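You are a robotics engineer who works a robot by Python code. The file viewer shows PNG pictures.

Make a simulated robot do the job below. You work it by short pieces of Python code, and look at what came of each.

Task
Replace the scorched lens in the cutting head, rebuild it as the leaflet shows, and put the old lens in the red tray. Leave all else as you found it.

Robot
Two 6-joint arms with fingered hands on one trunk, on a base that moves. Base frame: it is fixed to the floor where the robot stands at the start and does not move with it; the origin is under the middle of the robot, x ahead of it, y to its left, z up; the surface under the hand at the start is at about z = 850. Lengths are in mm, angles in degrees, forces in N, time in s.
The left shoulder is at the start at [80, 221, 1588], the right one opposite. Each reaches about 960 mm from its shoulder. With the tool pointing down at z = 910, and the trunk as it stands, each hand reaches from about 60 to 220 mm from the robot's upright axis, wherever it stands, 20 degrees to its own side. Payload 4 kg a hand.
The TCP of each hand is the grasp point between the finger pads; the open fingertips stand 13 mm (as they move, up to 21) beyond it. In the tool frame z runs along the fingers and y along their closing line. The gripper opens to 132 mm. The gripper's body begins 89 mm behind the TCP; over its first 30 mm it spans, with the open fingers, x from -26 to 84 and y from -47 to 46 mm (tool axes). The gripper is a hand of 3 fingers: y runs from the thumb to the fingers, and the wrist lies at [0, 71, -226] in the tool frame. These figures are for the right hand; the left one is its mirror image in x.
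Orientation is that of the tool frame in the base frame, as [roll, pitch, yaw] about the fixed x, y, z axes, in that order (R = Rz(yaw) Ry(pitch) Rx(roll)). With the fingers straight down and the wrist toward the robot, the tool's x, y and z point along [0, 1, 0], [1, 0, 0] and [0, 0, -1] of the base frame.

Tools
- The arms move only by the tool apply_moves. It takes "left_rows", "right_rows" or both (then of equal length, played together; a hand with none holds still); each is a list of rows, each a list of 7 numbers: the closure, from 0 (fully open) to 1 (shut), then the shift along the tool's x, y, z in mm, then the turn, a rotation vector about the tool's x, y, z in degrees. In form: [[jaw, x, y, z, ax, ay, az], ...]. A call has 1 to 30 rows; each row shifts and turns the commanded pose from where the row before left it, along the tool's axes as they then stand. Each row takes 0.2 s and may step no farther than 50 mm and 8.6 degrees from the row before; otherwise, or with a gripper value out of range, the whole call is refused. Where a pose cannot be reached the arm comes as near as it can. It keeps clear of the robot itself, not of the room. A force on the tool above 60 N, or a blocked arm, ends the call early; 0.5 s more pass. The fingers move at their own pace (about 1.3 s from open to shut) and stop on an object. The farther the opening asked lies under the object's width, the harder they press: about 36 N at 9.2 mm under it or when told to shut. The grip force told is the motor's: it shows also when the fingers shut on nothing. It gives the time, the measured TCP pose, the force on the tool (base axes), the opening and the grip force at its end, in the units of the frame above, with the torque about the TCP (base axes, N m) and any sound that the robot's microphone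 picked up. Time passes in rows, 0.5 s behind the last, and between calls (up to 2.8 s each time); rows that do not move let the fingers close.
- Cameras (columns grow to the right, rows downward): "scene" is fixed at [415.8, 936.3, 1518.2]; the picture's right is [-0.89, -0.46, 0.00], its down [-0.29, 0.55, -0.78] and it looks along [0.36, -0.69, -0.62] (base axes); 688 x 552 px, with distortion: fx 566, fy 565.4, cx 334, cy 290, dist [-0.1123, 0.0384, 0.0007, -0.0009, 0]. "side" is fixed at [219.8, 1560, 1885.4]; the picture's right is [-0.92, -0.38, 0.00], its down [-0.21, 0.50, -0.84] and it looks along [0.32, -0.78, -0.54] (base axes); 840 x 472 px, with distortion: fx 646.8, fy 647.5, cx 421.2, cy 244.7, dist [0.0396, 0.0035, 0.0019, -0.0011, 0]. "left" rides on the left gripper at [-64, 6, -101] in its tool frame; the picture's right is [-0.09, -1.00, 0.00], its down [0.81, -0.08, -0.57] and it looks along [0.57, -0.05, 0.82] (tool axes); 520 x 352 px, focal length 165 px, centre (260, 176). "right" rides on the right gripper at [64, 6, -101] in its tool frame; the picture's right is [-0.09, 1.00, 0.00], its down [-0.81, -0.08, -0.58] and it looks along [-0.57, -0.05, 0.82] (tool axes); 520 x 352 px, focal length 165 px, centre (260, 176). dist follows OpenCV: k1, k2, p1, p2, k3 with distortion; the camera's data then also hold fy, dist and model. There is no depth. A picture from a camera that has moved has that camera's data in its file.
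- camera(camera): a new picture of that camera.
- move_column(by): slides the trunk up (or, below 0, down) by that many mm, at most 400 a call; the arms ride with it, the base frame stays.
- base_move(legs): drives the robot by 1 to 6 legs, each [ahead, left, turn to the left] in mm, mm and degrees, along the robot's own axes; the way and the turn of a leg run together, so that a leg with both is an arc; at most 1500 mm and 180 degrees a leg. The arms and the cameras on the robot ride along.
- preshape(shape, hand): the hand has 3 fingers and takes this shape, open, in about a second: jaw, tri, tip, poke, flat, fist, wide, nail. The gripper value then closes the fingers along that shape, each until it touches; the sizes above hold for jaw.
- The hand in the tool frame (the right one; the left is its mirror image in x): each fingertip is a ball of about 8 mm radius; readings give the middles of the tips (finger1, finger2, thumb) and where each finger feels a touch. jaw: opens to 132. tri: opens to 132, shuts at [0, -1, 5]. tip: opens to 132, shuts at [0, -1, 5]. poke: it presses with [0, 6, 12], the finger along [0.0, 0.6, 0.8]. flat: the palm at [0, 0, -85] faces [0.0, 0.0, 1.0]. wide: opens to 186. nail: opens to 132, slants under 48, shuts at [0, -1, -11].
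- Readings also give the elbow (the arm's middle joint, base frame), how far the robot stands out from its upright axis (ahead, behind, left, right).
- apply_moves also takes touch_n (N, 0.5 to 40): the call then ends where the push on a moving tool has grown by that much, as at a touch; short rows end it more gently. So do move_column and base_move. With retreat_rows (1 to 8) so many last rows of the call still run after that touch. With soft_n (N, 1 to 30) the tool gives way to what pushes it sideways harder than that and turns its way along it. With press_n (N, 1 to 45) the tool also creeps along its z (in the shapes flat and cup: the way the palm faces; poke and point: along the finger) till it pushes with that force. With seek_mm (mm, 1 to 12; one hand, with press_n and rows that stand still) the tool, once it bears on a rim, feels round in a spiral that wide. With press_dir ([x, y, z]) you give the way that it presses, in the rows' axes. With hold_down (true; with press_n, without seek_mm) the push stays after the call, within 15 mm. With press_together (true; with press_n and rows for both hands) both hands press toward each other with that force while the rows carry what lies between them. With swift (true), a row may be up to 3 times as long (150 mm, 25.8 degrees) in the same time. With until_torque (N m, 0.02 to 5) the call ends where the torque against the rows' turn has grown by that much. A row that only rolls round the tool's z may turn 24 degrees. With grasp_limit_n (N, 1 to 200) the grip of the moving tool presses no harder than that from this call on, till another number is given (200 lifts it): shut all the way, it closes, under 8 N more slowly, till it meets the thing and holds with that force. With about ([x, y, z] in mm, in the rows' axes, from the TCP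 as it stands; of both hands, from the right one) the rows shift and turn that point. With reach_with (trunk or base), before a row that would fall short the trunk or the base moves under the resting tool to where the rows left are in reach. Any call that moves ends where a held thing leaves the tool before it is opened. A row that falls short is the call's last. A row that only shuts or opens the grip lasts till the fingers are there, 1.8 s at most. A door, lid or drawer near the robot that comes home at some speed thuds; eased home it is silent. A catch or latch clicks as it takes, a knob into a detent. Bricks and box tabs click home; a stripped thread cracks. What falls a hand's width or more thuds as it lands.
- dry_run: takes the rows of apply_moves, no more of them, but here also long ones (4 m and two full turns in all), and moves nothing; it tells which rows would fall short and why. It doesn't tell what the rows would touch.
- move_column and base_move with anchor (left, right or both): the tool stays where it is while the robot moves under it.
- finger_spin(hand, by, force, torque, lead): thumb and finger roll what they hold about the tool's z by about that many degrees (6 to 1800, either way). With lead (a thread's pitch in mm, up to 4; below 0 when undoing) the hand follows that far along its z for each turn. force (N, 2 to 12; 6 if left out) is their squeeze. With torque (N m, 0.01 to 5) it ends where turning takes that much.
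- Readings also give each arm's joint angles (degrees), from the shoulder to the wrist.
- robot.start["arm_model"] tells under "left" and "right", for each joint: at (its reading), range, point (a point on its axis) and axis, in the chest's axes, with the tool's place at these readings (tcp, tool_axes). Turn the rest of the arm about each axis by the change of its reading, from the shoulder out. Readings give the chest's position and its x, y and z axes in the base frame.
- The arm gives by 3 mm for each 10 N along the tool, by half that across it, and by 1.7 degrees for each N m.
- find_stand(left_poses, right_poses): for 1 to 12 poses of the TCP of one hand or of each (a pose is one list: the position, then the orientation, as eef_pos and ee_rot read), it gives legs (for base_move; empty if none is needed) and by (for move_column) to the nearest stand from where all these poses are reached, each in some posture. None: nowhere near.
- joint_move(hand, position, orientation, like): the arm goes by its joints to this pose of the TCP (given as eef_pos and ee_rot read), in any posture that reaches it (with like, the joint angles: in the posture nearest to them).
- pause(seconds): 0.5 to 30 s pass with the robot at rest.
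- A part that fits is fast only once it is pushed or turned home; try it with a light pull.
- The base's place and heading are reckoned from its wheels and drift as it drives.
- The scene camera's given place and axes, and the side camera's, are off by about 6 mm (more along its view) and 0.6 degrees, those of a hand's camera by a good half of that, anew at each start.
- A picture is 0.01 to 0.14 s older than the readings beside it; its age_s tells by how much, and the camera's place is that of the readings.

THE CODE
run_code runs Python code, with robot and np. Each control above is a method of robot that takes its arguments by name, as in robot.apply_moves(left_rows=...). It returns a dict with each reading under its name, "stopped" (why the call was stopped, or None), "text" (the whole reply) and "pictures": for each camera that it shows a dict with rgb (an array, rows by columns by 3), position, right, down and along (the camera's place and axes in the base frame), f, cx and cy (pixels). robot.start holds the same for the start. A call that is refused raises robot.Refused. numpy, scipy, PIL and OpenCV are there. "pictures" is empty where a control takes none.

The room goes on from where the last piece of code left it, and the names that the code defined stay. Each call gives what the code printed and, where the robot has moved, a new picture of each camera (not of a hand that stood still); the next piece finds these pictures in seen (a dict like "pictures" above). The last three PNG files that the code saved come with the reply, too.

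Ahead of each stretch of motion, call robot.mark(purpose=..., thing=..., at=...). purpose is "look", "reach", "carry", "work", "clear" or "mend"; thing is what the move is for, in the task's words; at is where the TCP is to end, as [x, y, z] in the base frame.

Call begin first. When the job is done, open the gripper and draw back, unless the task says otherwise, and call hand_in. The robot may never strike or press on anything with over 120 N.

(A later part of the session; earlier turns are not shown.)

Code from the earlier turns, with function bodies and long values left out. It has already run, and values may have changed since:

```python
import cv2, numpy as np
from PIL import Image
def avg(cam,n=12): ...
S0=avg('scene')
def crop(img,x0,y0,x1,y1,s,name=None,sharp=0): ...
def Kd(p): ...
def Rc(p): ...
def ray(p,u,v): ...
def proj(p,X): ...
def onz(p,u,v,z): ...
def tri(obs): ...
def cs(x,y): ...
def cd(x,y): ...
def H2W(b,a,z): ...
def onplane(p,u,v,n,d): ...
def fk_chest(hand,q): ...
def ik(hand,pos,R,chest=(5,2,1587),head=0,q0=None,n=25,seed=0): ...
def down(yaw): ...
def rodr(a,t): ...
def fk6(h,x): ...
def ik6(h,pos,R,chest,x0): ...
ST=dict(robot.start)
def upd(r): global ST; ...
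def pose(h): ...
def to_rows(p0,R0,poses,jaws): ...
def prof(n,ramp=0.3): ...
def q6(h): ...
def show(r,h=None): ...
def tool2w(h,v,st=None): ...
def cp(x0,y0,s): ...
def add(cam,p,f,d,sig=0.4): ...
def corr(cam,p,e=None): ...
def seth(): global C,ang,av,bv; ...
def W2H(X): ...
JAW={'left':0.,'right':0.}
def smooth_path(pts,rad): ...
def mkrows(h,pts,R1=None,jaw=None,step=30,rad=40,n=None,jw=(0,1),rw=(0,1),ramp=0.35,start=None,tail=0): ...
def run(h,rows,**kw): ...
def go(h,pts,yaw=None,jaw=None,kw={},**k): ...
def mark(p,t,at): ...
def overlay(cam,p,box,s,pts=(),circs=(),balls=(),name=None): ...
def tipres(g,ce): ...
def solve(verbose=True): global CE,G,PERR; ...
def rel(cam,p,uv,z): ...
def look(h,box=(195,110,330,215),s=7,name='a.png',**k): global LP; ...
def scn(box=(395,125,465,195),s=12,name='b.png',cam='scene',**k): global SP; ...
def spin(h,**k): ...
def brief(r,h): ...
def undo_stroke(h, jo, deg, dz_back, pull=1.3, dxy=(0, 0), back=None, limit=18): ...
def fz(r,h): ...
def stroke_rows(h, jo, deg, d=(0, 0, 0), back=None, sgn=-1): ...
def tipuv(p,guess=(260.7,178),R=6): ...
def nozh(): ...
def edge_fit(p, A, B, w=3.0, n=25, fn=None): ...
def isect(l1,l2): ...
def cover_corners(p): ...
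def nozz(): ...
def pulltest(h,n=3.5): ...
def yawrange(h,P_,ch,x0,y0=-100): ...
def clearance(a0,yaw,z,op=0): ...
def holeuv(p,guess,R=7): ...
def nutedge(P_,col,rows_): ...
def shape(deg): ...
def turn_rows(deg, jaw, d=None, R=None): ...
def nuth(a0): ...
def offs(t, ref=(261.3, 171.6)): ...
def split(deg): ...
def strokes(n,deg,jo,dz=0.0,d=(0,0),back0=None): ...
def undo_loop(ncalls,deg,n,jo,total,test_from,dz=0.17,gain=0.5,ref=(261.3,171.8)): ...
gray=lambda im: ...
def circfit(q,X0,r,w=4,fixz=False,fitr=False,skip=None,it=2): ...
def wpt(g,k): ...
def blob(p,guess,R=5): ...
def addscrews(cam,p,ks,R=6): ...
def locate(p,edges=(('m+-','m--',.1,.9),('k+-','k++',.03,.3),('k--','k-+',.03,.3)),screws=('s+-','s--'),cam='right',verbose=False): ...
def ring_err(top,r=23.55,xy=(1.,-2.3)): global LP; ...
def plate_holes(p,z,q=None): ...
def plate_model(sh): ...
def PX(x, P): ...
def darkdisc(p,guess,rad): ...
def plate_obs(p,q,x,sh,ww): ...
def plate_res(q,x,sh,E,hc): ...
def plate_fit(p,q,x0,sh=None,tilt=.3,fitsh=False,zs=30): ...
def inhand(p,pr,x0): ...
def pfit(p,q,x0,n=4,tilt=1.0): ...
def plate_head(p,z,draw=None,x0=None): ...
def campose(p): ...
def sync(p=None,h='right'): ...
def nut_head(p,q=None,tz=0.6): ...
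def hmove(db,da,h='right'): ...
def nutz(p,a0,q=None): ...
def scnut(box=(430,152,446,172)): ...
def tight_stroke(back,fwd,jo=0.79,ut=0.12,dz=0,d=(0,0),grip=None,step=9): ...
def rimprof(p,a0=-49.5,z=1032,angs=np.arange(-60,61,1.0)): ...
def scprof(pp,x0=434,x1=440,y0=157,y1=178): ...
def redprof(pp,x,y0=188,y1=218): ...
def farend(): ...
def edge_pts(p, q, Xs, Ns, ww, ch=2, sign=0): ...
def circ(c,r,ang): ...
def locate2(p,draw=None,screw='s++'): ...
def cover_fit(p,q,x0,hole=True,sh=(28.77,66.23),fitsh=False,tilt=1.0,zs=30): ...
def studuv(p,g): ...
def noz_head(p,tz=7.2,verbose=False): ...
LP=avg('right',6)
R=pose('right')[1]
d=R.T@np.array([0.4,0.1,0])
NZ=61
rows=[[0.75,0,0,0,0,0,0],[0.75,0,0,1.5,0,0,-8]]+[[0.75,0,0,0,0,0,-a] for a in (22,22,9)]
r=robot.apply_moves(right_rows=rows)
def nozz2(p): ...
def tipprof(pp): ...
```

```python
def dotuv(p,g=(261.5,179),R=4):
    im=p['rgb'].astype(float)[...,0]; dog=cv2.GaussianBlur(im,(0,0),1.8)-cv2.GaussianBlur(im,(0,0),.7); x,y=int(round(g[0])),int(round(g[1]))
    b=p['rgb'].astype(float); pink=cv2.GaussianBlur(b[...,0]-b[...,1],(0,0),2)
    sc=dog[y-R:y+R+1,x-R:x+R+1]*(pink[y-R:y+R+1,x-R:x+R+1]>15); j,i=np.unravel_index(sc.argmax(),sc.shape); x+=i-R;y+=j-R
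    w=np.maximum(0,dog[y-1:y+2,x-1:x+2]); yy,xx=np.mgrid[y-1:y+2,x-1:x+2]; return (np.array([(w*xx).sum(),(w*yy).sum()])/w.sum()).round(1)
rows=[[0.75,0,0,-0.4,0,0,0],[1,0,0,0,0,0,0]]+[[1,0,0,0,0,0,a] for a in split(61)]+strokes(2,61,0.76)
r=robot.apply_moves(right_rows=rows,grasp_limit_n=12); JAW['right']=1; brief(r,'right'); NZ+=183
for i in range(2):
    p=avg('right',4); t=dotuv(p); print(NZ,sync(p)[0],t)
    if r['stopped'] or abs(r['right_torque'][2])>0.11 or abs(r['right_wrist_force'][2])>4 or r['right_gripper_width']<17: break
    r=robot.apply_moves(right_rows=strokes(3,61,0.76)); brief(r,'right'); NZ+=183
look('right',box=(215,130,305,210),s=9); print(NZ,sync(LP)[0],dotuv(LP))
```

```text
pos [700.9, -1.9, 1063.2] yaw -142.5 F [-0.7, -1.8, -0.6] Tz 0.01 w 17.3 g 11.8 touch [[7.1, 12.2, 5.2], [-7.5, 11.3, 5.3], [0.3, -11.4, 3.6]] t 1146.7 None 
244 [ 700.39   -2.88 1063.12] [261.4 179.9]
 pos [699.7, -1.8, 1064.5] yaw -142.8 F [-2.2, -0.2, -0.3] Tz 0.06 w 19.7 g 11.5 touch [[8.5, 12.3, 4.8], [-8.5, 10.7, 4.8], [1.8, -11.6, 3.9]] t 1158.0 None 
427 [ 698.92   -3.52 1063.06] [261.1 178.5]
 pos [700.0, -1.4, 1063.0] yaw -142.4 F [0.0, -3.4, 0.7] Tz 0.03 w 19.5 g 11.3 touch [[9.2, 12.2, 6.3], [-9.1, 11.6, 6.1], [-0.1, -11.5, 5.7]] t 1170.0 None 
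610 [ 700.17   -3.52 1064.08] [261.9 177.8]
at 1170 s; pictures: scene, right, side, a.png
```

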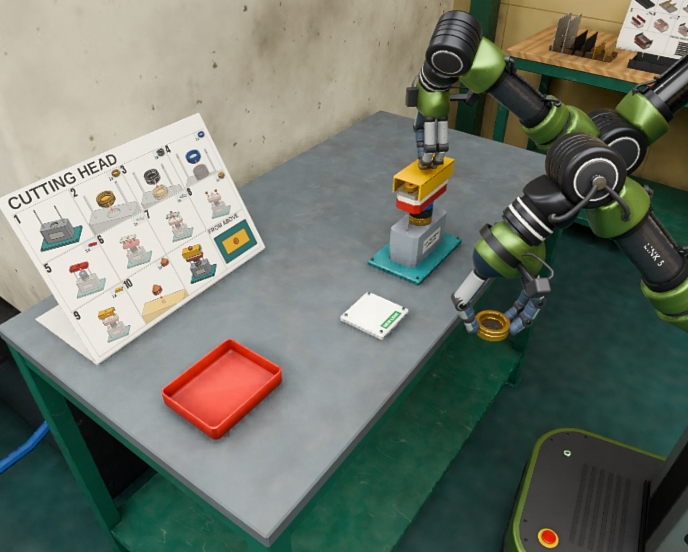

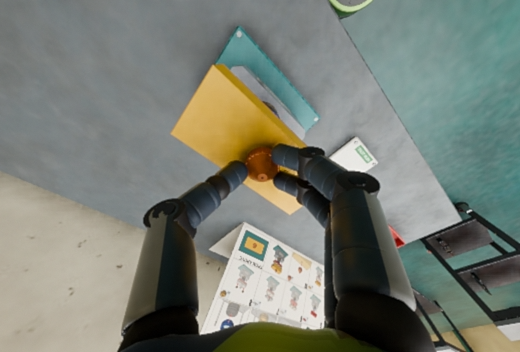

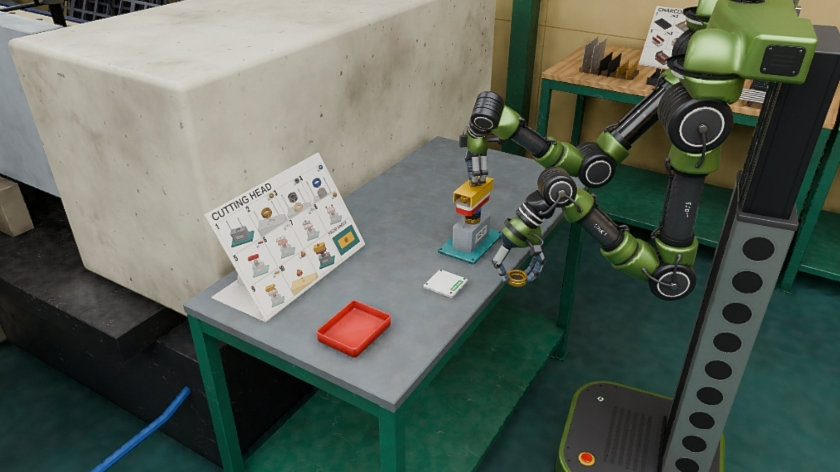

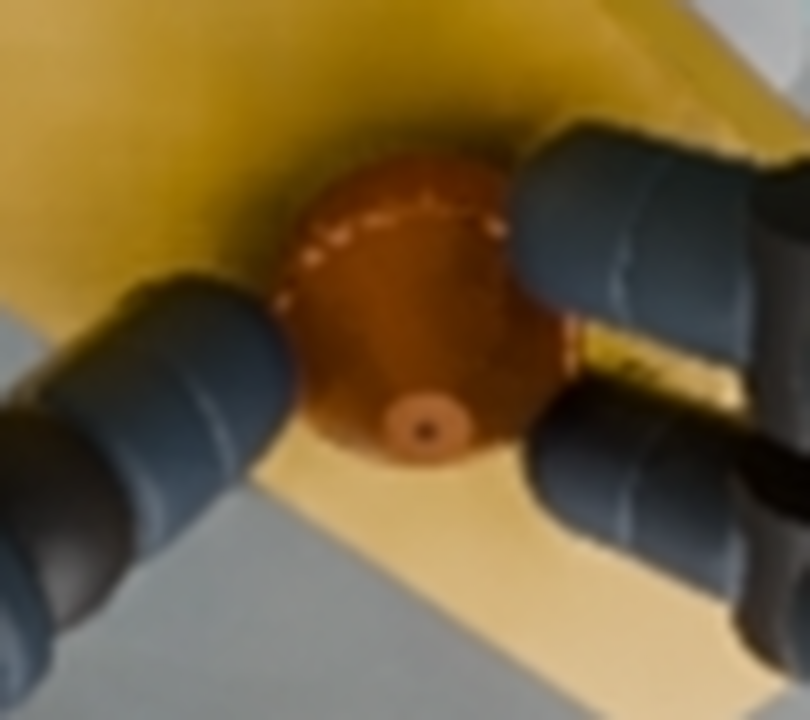

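```python
for dz in (-0.4,-0.2):
    r=robot.apply_moves(right_rows=strokes(3,61,0.76,dz=dz)); brief(r,'right'); NZ+=183
    p=avg('right',4); t=dotuv(p); print(NZ,sync(p)[0],t)
    if r['stopped'] or abs(r['right_torque'][2])>0.11 or abs(r['right_wrist_force'][2])>4 or r['right_gripper_width']<16: break
look('right',box=(215,130,305,210),s=9)
```

```text
pos [700.6, -0.7, 1061.5] yaw -142.7 F [-1.3, -2.3, 0.2] Tz 0.01 w 18.8 g 11.9 touch [[7.7, 11.4, 5.0], [-7.1, 12.4, 5.4], [-0.9, -11.5, 4.1]] t 1181.1 None 
793 [ 701.27   -2.37 1062.59] [261.3 178.9]
 pos [701.0, -2.3, 1060.2] yaw -142.5 F [-2.0, -1.0, 0.1] Tz 0.03 w 17.2 g 12.0 touch [[7.3, 11.3, 5.3], [-7.0, 11.6, 4.8], [-0.5, -11.2, 3.3]] t 1193.3 None 
976 [ 699.48   -3.23 1061.5 ] [261.4 179.4]
at 1193 s; pictures: scene, right, side, a.png
```

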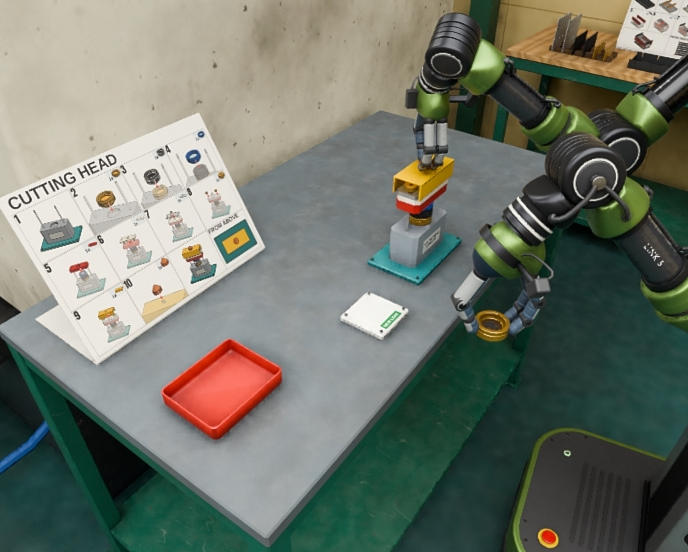

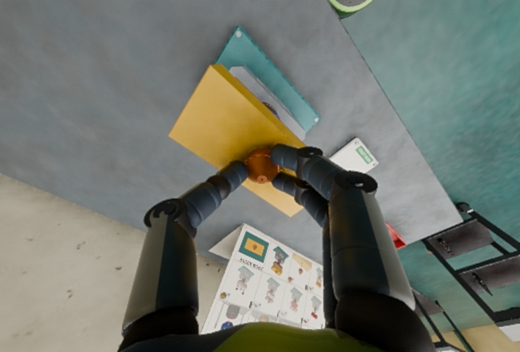

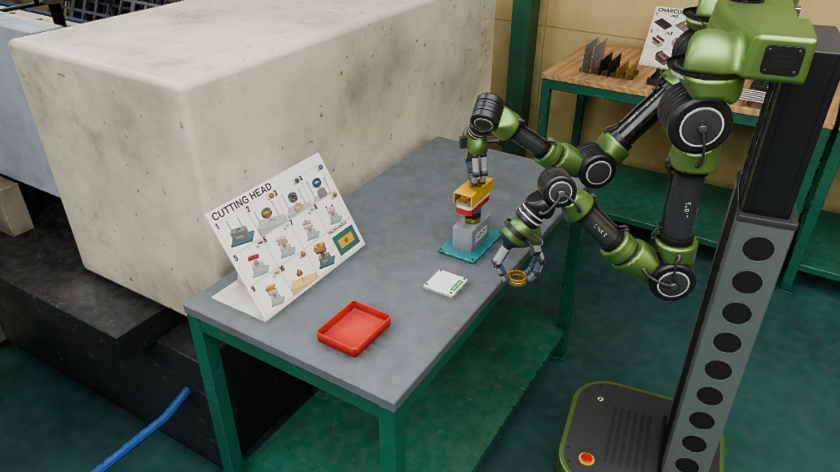

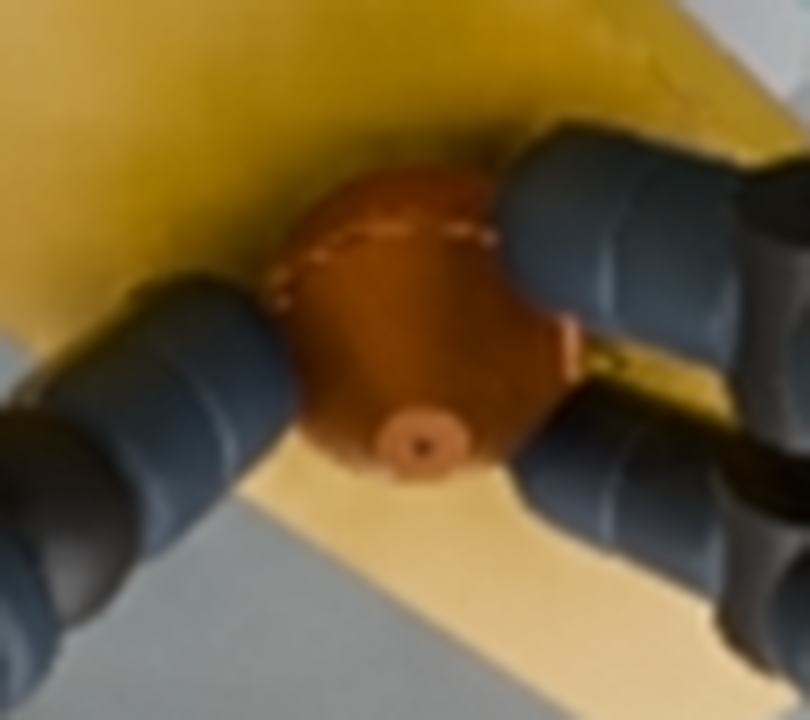

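```python
def nozedge(pp):
    c=pp['rgb'][160:170,423:427].astype(float); v=c[...,2].mean(1); g=-np.diff(v); g=np.maximum(0,g-.3*g.max()); return float((g*(np.arange(9)+160.5)).sum()/g.sum())
NE0=nozedge(S0); print(NE0,nozedge(SP))
def noz_stroke(back,fwd,grip=12,ut=0.12,dz=0,step=11,jo=0.76):
    global NZ,SZ
    rows=[[jo,0,0,0,0,0,0]]+[[jo,0,0,-dz if k==0 else 0,0,0,-a] for k,a in enumerate(split(back))]+[[1,0,0,0,0,0,0]]
    r=robot.apply_moves(right_rows=rows,grasp_limit_n=grip); upd(r); y0=r['right_ee_rot'][2]
    SZ=avg('scene',8); print('at',round(NZ),'deg: gap mm',round((NE0-nozedge(SZ))*2.1,2),'T0',r['right_torque'][2],'w',r['right_gripper_width'],'g',r['right_grasp_force'],'Fz',r['right_wrist_force'][2])
    n=int(np.ceil(fwd/step)); r=robot.apply_moves(right_rows=[[1,0,0,0,0,0,fwd/n]]*n,until_torque=ut); brief(r,'right'); NZ+=y0-r['right_ee_rot'][2]
    p=avg('right',3); print('  ',sync(p)[0],dotuv(p)); return r
for i in range(4):
    r=noz_stroke(61,61,dz=0.3 if i==0 else 0)
    if r['stopped'] or r['right_torque'][2]>0.11 or abs(r['right_wrist_force'][2])>4 or r['right_gripper_width']<15: break
look('right',box=(215,130,305,210),s=9)
```

```text
165.5 163.71632281553397
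at 976 deg: gap mm 1.23 T0 0.0 w 18.9 g 12.2 Fz 0.4
 pos [701.3, -1.5, 1063.4] yaw -142.7 F [1.0, -3.3, -0.6] Tz 0.04 w 19.0 g 11.8 touch [[8.8, 11.9, 4.8], [-7.5, 12.1, 4.6], [-0.1, -11.6, 4.5]] t 1198.4 None 
   [ 699.76   -2.64 1063.68] [261.6 178. ]
at 1037 deg: gap mm 0.86 T0 0.09 w 19.4 g 11.9 Fz -1.1
 pos [700.4, -1.4, 1062.3] yaw -142.7 F [-1.1, -1.5, 0.1] Tz 0.07 w 18.8 g 12.0 touch [[8.2, 12.8, 4.7], [-8.6, 10.7, 5.5], [0.8, -10.5, 3.9]] t 1203.6 None 
   [ 699.75   -2.39 1061.52] [261.2 178.2]
at 1098 deg: gap mm 0.7 T0 -0.03 w 18.8 g 8.8 Fz 0.0
 pos [700.8, -1.7, 1063.0] yaw -143.0 F [-2.0, -4.8, 1.6] Tz 0.02 w 18.0 g 12.0 touch [[8.8, 11.8, 4.6], [-6.5, 12.5, 5.1], [0.1, -10.8, 5.1]] t 1208.8 None 
   [ 699.28   -2.38 1063.29] [260.9 178.2]
at 1160 deg: gap mm 0.43 T0 0.0 w 20.2 g 11.8 Fz -0.6
 pos [700.3, -1.0, 1062.4] yaw -142.5 F [-1.1, -1.2, -0.6] Tz 0.0 w 19.5 g 12.4 touch [[9.6, 11.3, 4.7], [-6.1, 12.1, 4.9], [-0.9, -12.0, 5.5]] t 1214.4 None 
   [ 700.1    -2.31 1061.45] [260.8 178.1]
at 1214 s; pictures: scene, side, a.png
```

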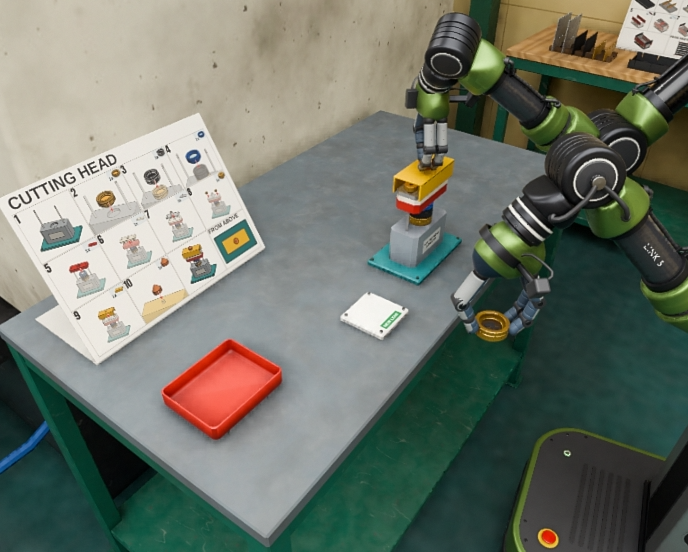

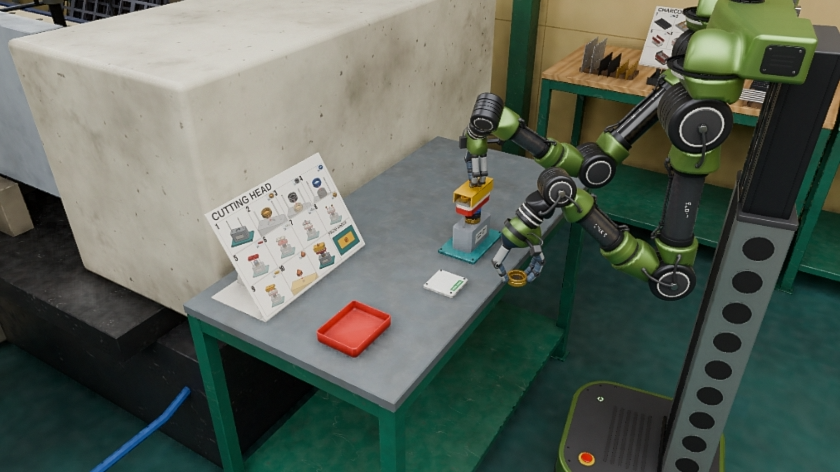

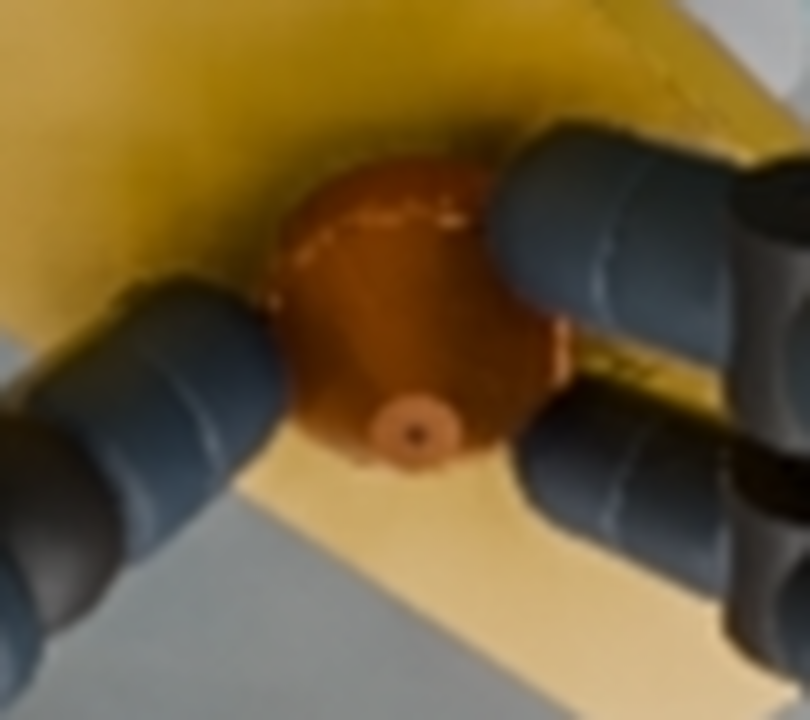

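```python
for i in range(3):
    r=noz_stroke(61,61,grip=16,ut=0.15,dz=-0.4 if i==0 else 0,step=7)
    if r['stopped'] or r['right_torque'][2]>0.12 or abs(r['right_wrist_force'][2])>4 or r['right_gripper_width']<15: break
look('right',box=(215,130,305,210),s=9)
Image.fromarray(np.hstack([crop(pp['rgb'],385,140,465,220,8) for pp in (S0,SZ)])).save('b.png')
```

```text
at 1220 deg: gap mm 0.0 T0 0.04 w 19.3 g 10.9 Fz 0.1
 pos [701.0, -1.5, 1062.5] yaw -142.6 F [-3.7, -2.5, -0.5] Tz 0.04 w 19.2 g 15.9 touch [[9.0, 11.5, 5.4], [-8.4, 10.1, 5.5], [1.2, -12.2, 4.4]] t 1220.0 None 
   [ 699.85   -1.34 1061.31] [260.7 177.8]
at 1282 deg: gap mm 0.0 T0 0.0 w 17.9 g 12.3 Fz 0.6
 pos [701.0, -0.9, 1060.4] yaw -142.8 F [-2.9, -4.1, 2.0] Tz 0.03 w 19.7 g 16.4 touch [[7.9, 11.1, 5.6], [-8.1, 10.9, 4.6], [0.0, -10.2, 5.0]] t 1226.1 None 
   [ 700.08   -1.84 1060.58] [261.  177.4]
at 1343 deg: gap mm 0.0 T0 -0.02 w 18.5 g 15.5 Fz -0.6
 pos [700.2, -3.8, 1060.1] yaw -142.8 F [-1.8, -4.3, 0.1] Tz 0.0 w 18.1 g 16.5 touch [[8.7, 10.6, 5.7], [-6.0, 13.1, 5.2], [-0.8, -11.1, 5.4]] t 1232.2 None 
   [ 699.48   -2.56 1060.64] [262.1 178.5]
at 1232 s; pictures: scene, side, a.png, b.png
```

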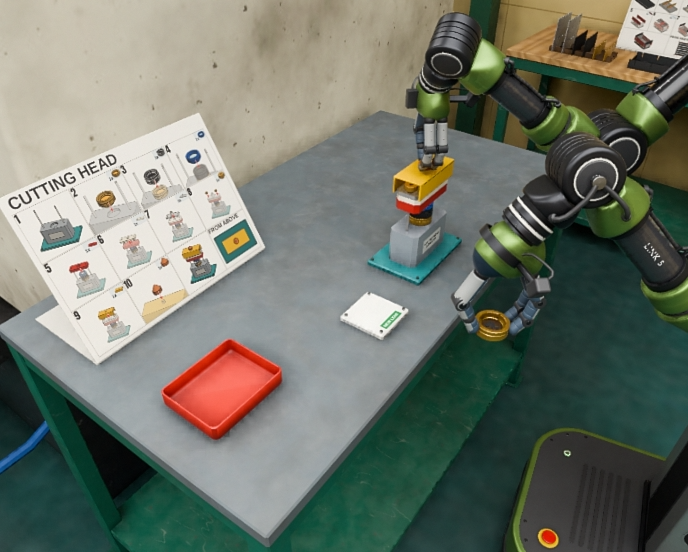

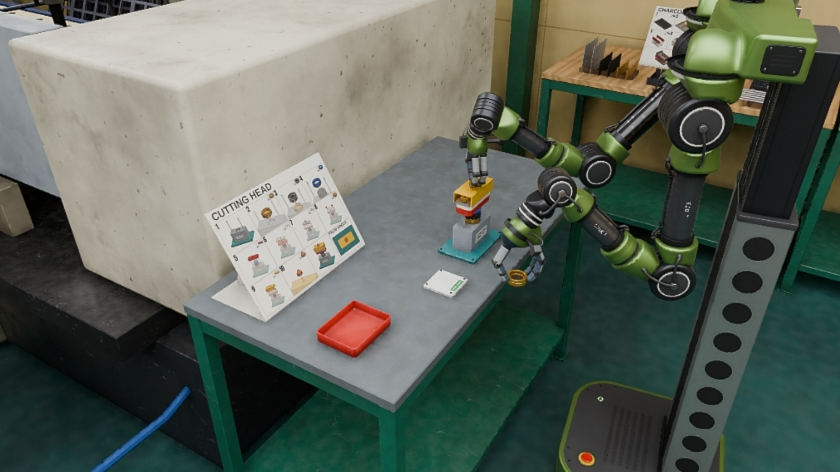

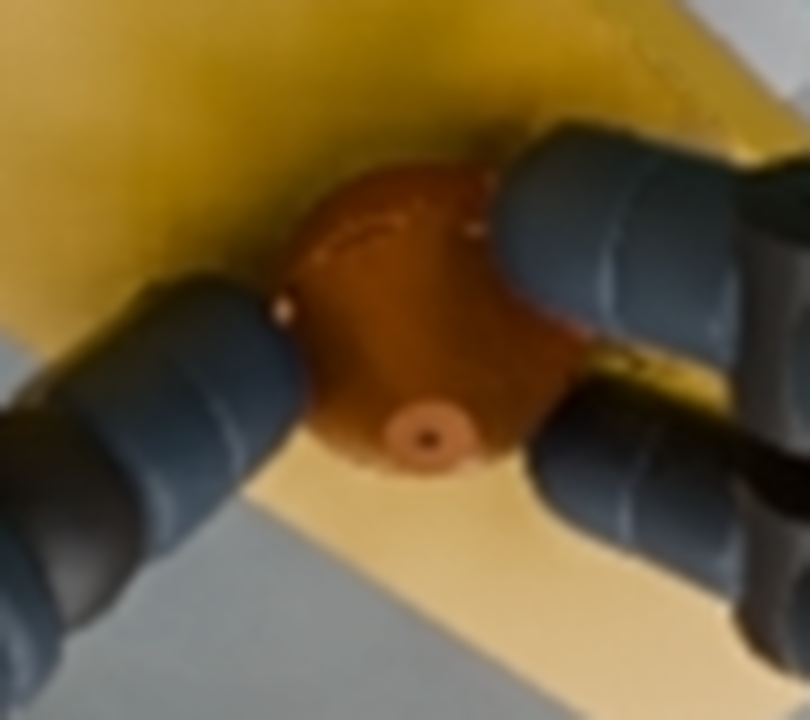

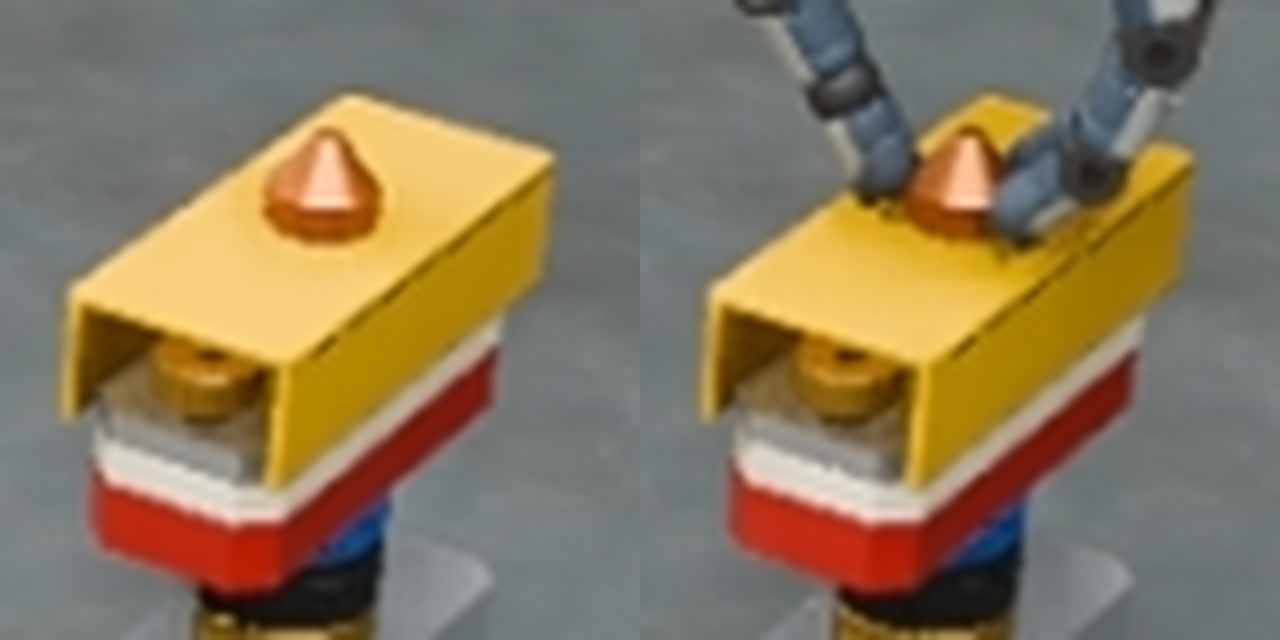

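```python
def nozedge(pp):
    v=pp['rgb'][160:170,423:427,2].astype(float).mean(1); hi=v[2:5].max(); lo=v[7:9].mean(); return 163.5+float(np.clip((v[4:8]-lo)/(hi-lo),0,1.2).sum())
NE0=nozedge(S0); print(NE0,nozedge(SZ)); print(S0['rgb'][160:171,423:427,2].mean(1).round(),SZ['rgb'][160:171,423:427,2].mean(1).round())
for i in range(2):
    r=noz_stroke(61,61,grip=16,ut=0.15,dz=0.2 if i==0 else 0,step=7)
    print(SZ['rgb'][160:171,423:427,2].mean(1).round())
    if r['stopped'] or r['right_torque'][2]>0.12 or abs(r['right_wrist_force'][2])>4 or r['right_gripper_width']<15: break
look('right',box=(215,130,305,210),s=9)
Image.fromarray(np.hstack([crop(pp['rgb'],410,146,440,176,20) for pp in (S0,SZ)])).save('b.png')
```

```text
165.66229116945107 165.60862068965517
[135. 144. 151. 159. 166. 160.  38.  10.   7.   1.  50.] [116. 123. 130. 139. 148. 140.  26.   4.   2.   0.  11.]
at 1404 deg: gap mm -0.03 T0 0.03 w 18.4 g 15.7 Fz 0.1
 pos [702.1, -0.8, 1062.3] yaw -142.7 F [0.7, -1.0, 2.4] Tz 0.04 w 18.8 g 15.8 touch [[9.1, 12.1, 5.7], [-9.7, 10.6, 6.2], [1.3, -11.6, 6.6]] t 1238.9 None 
   [ 700.58   -3.41 1061.98] [261.2 176.9]
[115. 128. 136. 148. 160. 157.  32.   8.   3.   0.   6.]
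at 1465 deg: gap mm 0.02 T0 0.01 w 17.6 g 11.4 Fz -0.4
 pos [701.0, -2.3, 1063.0] yaw -142.4 F [-1.1, -1.9, 3.1] Tz 0.06 w 16.6 g 15.7 touch [[8.5, 11.4, 6.4], [-7.9, 11.4, 6.5], [-0.4, -11.4, 5.8]] t 1244.8 None 
   [ 700.81   -2.33 1063.43] [261.1 177.2]
[112. 123. 134. 144. 156. 150.  30.   8.   2.   0.   4.]
at 1245 s; pictures: scene, side, a.png, b.png
```

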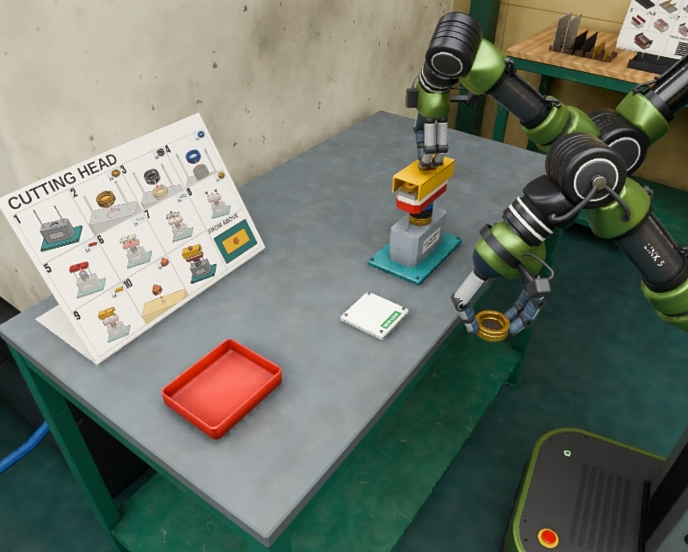

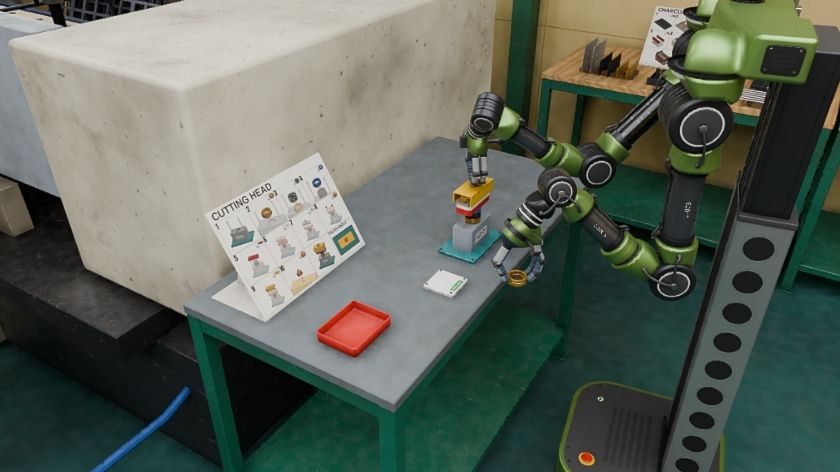

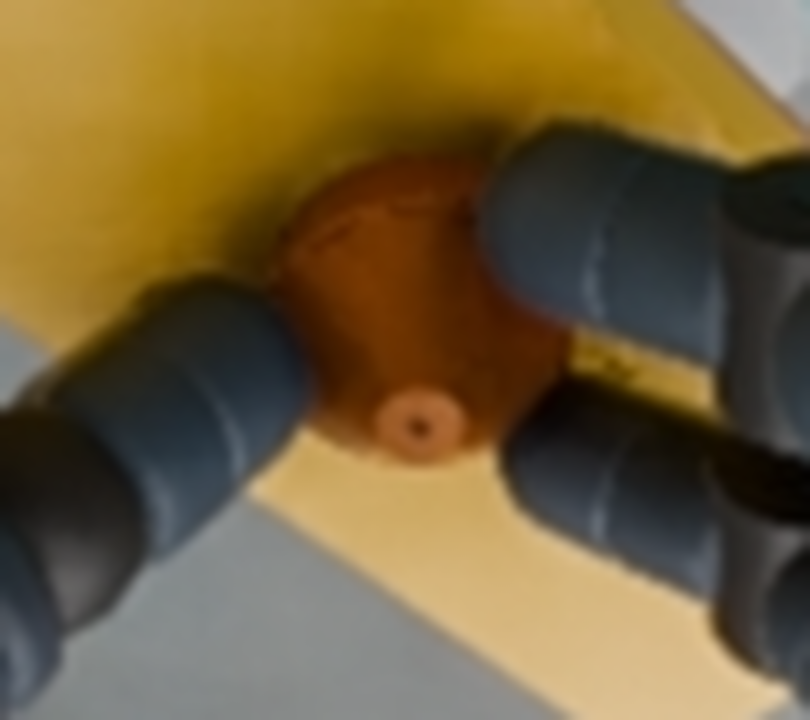

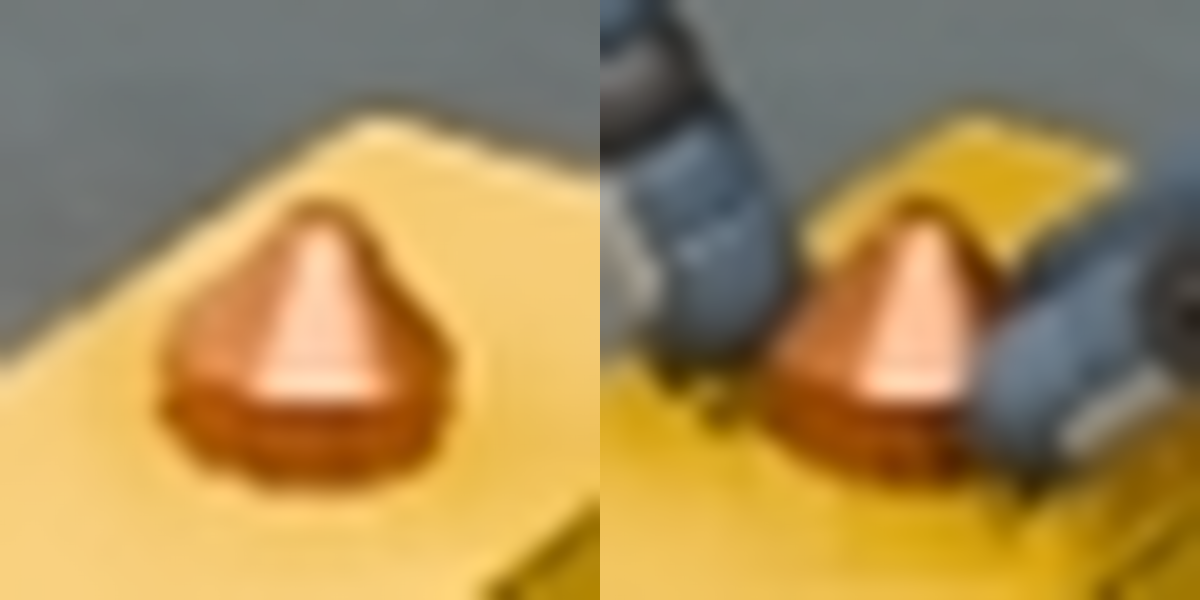

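```python
for i in range(2):
    r=noz_stroke(61,61,grip=16,ut=0.14,dz=-0.9 if i==0 else 0,step=7)
    print(SZ['rgb'][154:171,423:427,2].mean(1).round(),r['right_torque'])
    if r['stopped'] or r['right_torque'][2]>0.12 or abs(r['right_wrist_force'][2])>4 or r['right_gripper_width']<15: break
look('right',box=(215,130,305,210),s=9)
Image.fromarray(np.hstack([crop(pp['rgb'],410,146,440,176,20) for pp in (S0,SZ)])).save('b.png')
```

```text
at 1525 deg: gap mm -0.14 T0 -0.02 w 20.6 g 11.4 Fz -0.4
 pos [700.6, -2.1, 1062.4] yaw -122.0 F [-1.3, -2.3, 1.3] Tz 0.03 w 20.0 g 6.3 touch [[7.9, 11.4, 6.2], [-7.7, 11.9, 6.3], [-0.1, -10.1, 6.0]] t 1250.5 stopped in row 7 (right hand): the torque grew by the amount asked; the commanded pose is now the measured one 
   [ 700.85   -3.62 1063.57] [261.8 177.9]
[ 78.  72.  38.  54.  78.  93. 106. 120. 132. 143. 152. 146.  42.   5.   2.   0.   3.] [-0.01, -0.06, 0.03]
at 1251 s; pictures: scene, right, side, a.png, b.png
```

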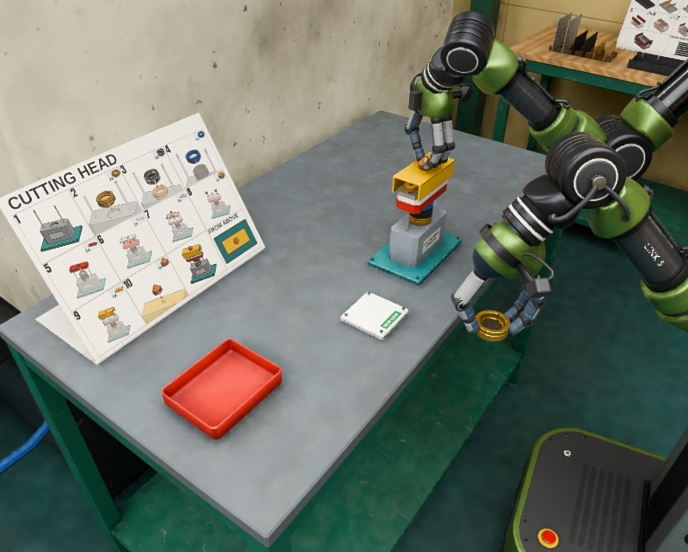

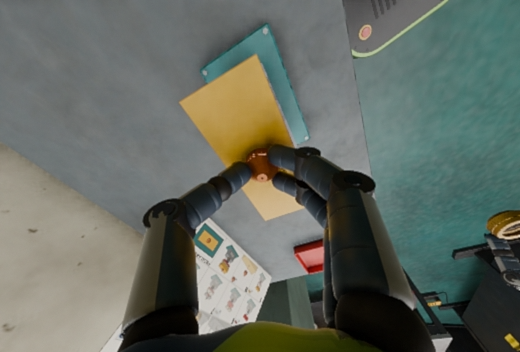

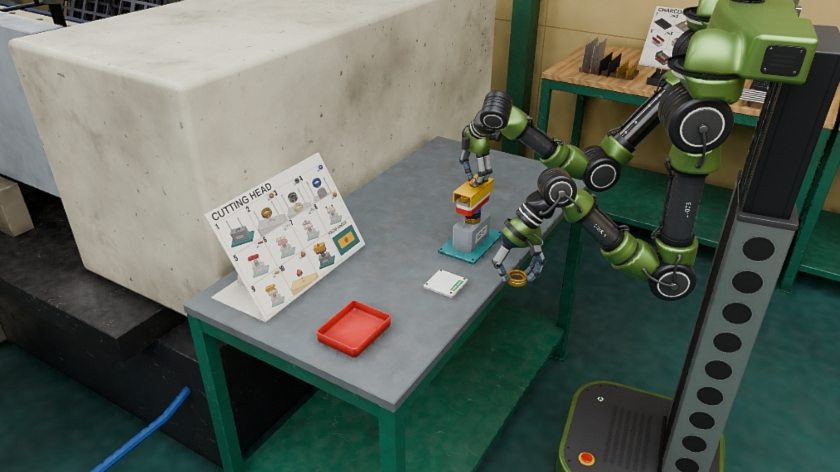

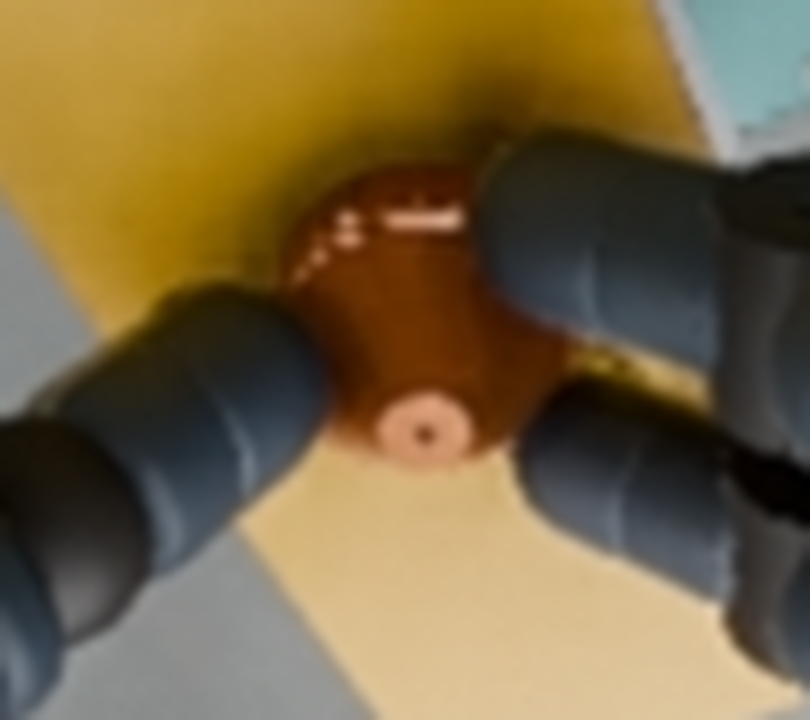

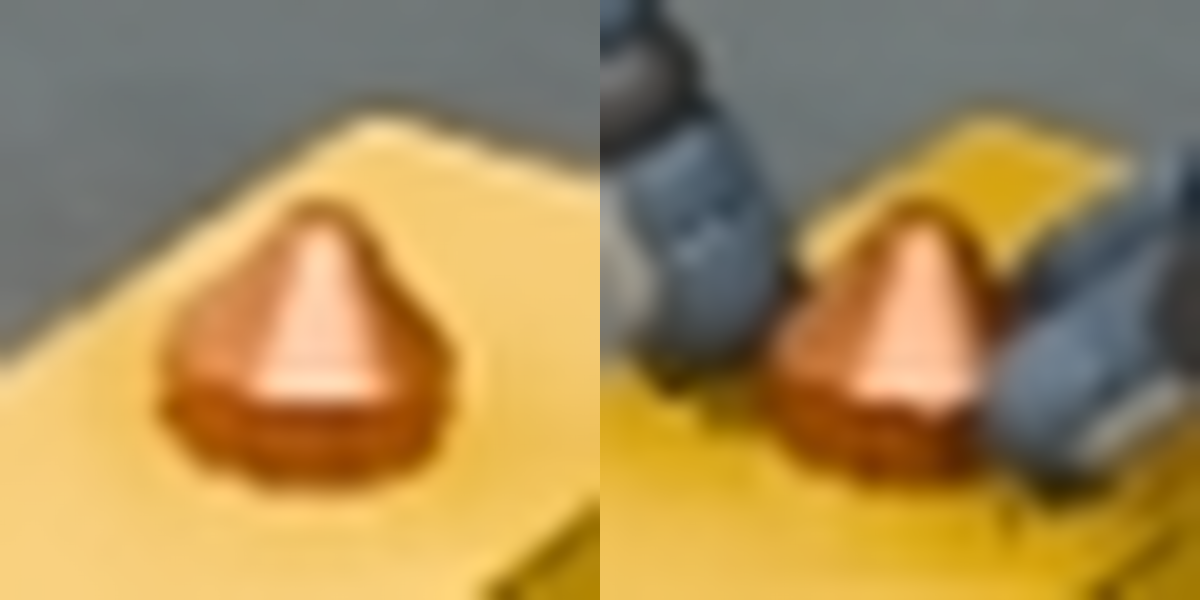

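```python
r=noz_stroke(35,40,grip=18,ut=0.17,dz=-1.3,step=5)
print(round(NZ),r['right_torque'])
look('right',box=(215,130,305,210),s=9)
Image.fromarray(np.hstack([crop(pp['rgb'],385,140,465,220,8) for pp in (S0,avg('scene',8))])).save('b.png')
```

```text
at 1565 deg: gap mm -0.35 T0 0.02 w 19.8 g 13.6 Fz 0.9
 pos [700.3, -1.6, 1060.7] yaw -98.0 F [2.3, 1.1, 0.3] Tz 0.08 w 20.2 g 18.6 touch [[7.1, 12.5, 3.6], [-8.0, 11.8, 5.2], [1.5, -10.6, 4.3]] t 1254.8 stopped in row 4 (right hand): the torque grew by the amount asked; the commanded pose is now the measured one 
   [ 700.85   -2.01 1060.89] [261.9 179.7]
1576 [0.01, -0.05, 0.08]
at 1255 s; pictures: scene, right, side, a.png, b.png
```

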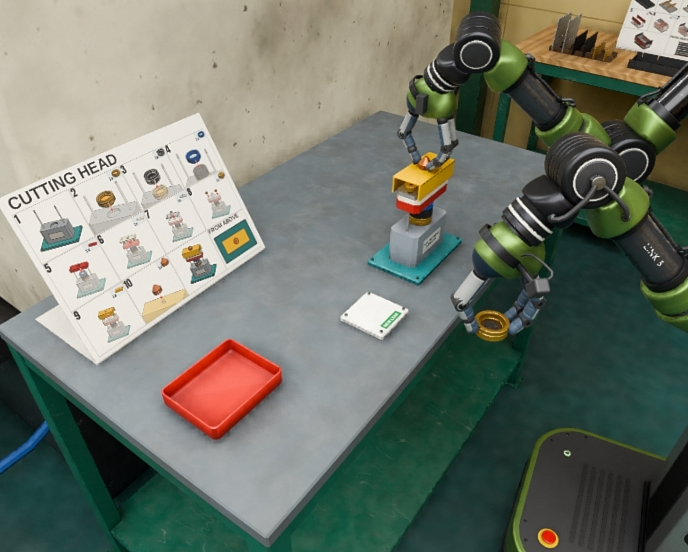

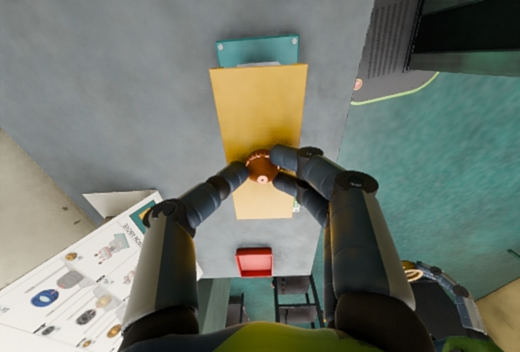

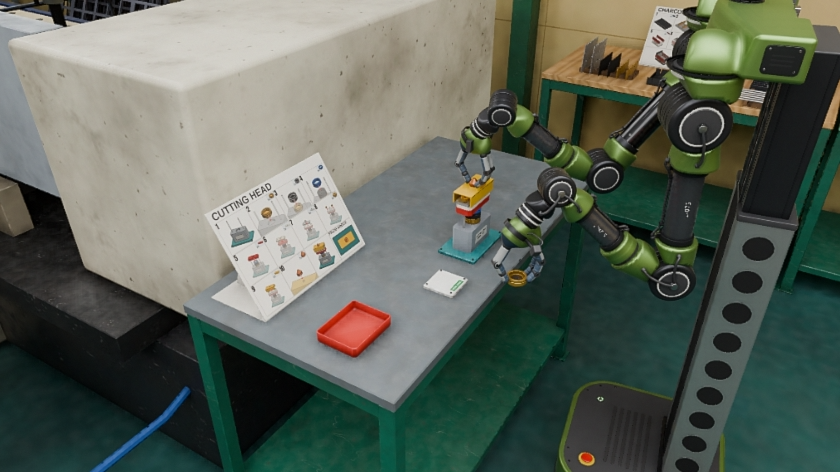

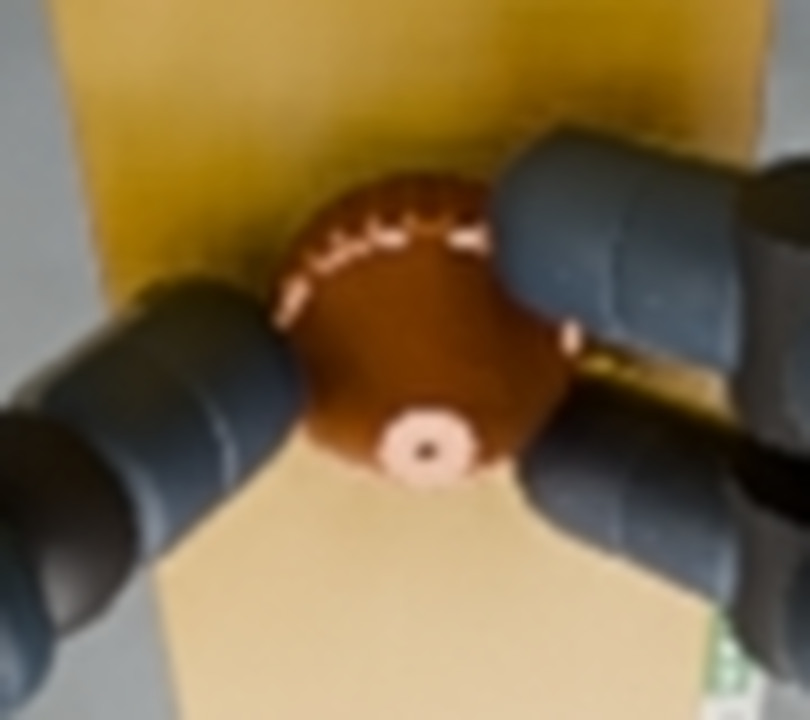

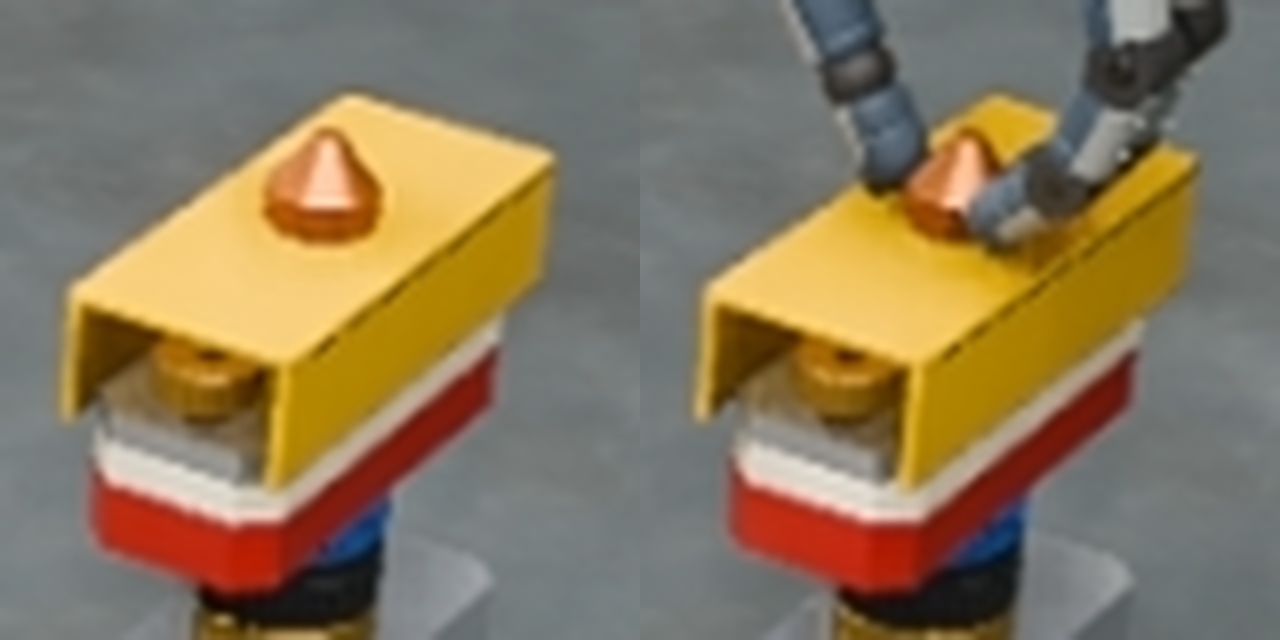

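```python
q=locate(LP,edges=()); cover_fit(LP,q,[0,0,1046.7,-1,0,0],zs=.3,tilt=.4)
r=robot.apply_moves(right_rows=[[1,0,0,-0.7,0,0,0]]*4,touch_n=3.5); brief(r,'right')
p=avg('right',4); print(sync(p)[0],dotuv(p))
SS=avg('scene',8); SD=avg('side',8)
Image.fromarray(crop(SS['rgb'],150,325,295,450,7)).save('a.png')
Image.fromarray(crop(SD['rgb'],305,290,405,365,10)).save('b.png')
print(pose('left'), ST['left_joint angles'])
```

```text
cover [   0.2    -0.06 1046.57   -1.27    0.01    0.26] [28.77 66.23] 1.46 44 hole uv [261.63 163.77]
 pos [700.7, -1.2, 1061.6] yaw -98.0 F [1.6, -0.4, 0.1] Tz 0.04 w 19.9 g 18.5 touch [[7.0, 11.9, 4.5], [-8.4, 12.0, 5.2], [1.1, -11.5, 4.8]] t 1256.3 stopped in row 4 (right hand): the force on the tool changed by as much as was asked; the commanded pose now lies on the row's line, as far along as the tool got 
[ 700.9    -1.96 1061.23] [261.9 179.5]
(array([ 480.1,  333.9, 1011. ]), array([[ 0.57, -0.82, -0.  ],
       [-0.82, -0.57, -0.  ],
       [-0.  ,  0.  , -1.  ]])) [16.7, -9.9, 0.0, 143.0, -11.6, -94.4, -166.6]
at 1256 s; pictures: scene, side, a.png, b.png
```

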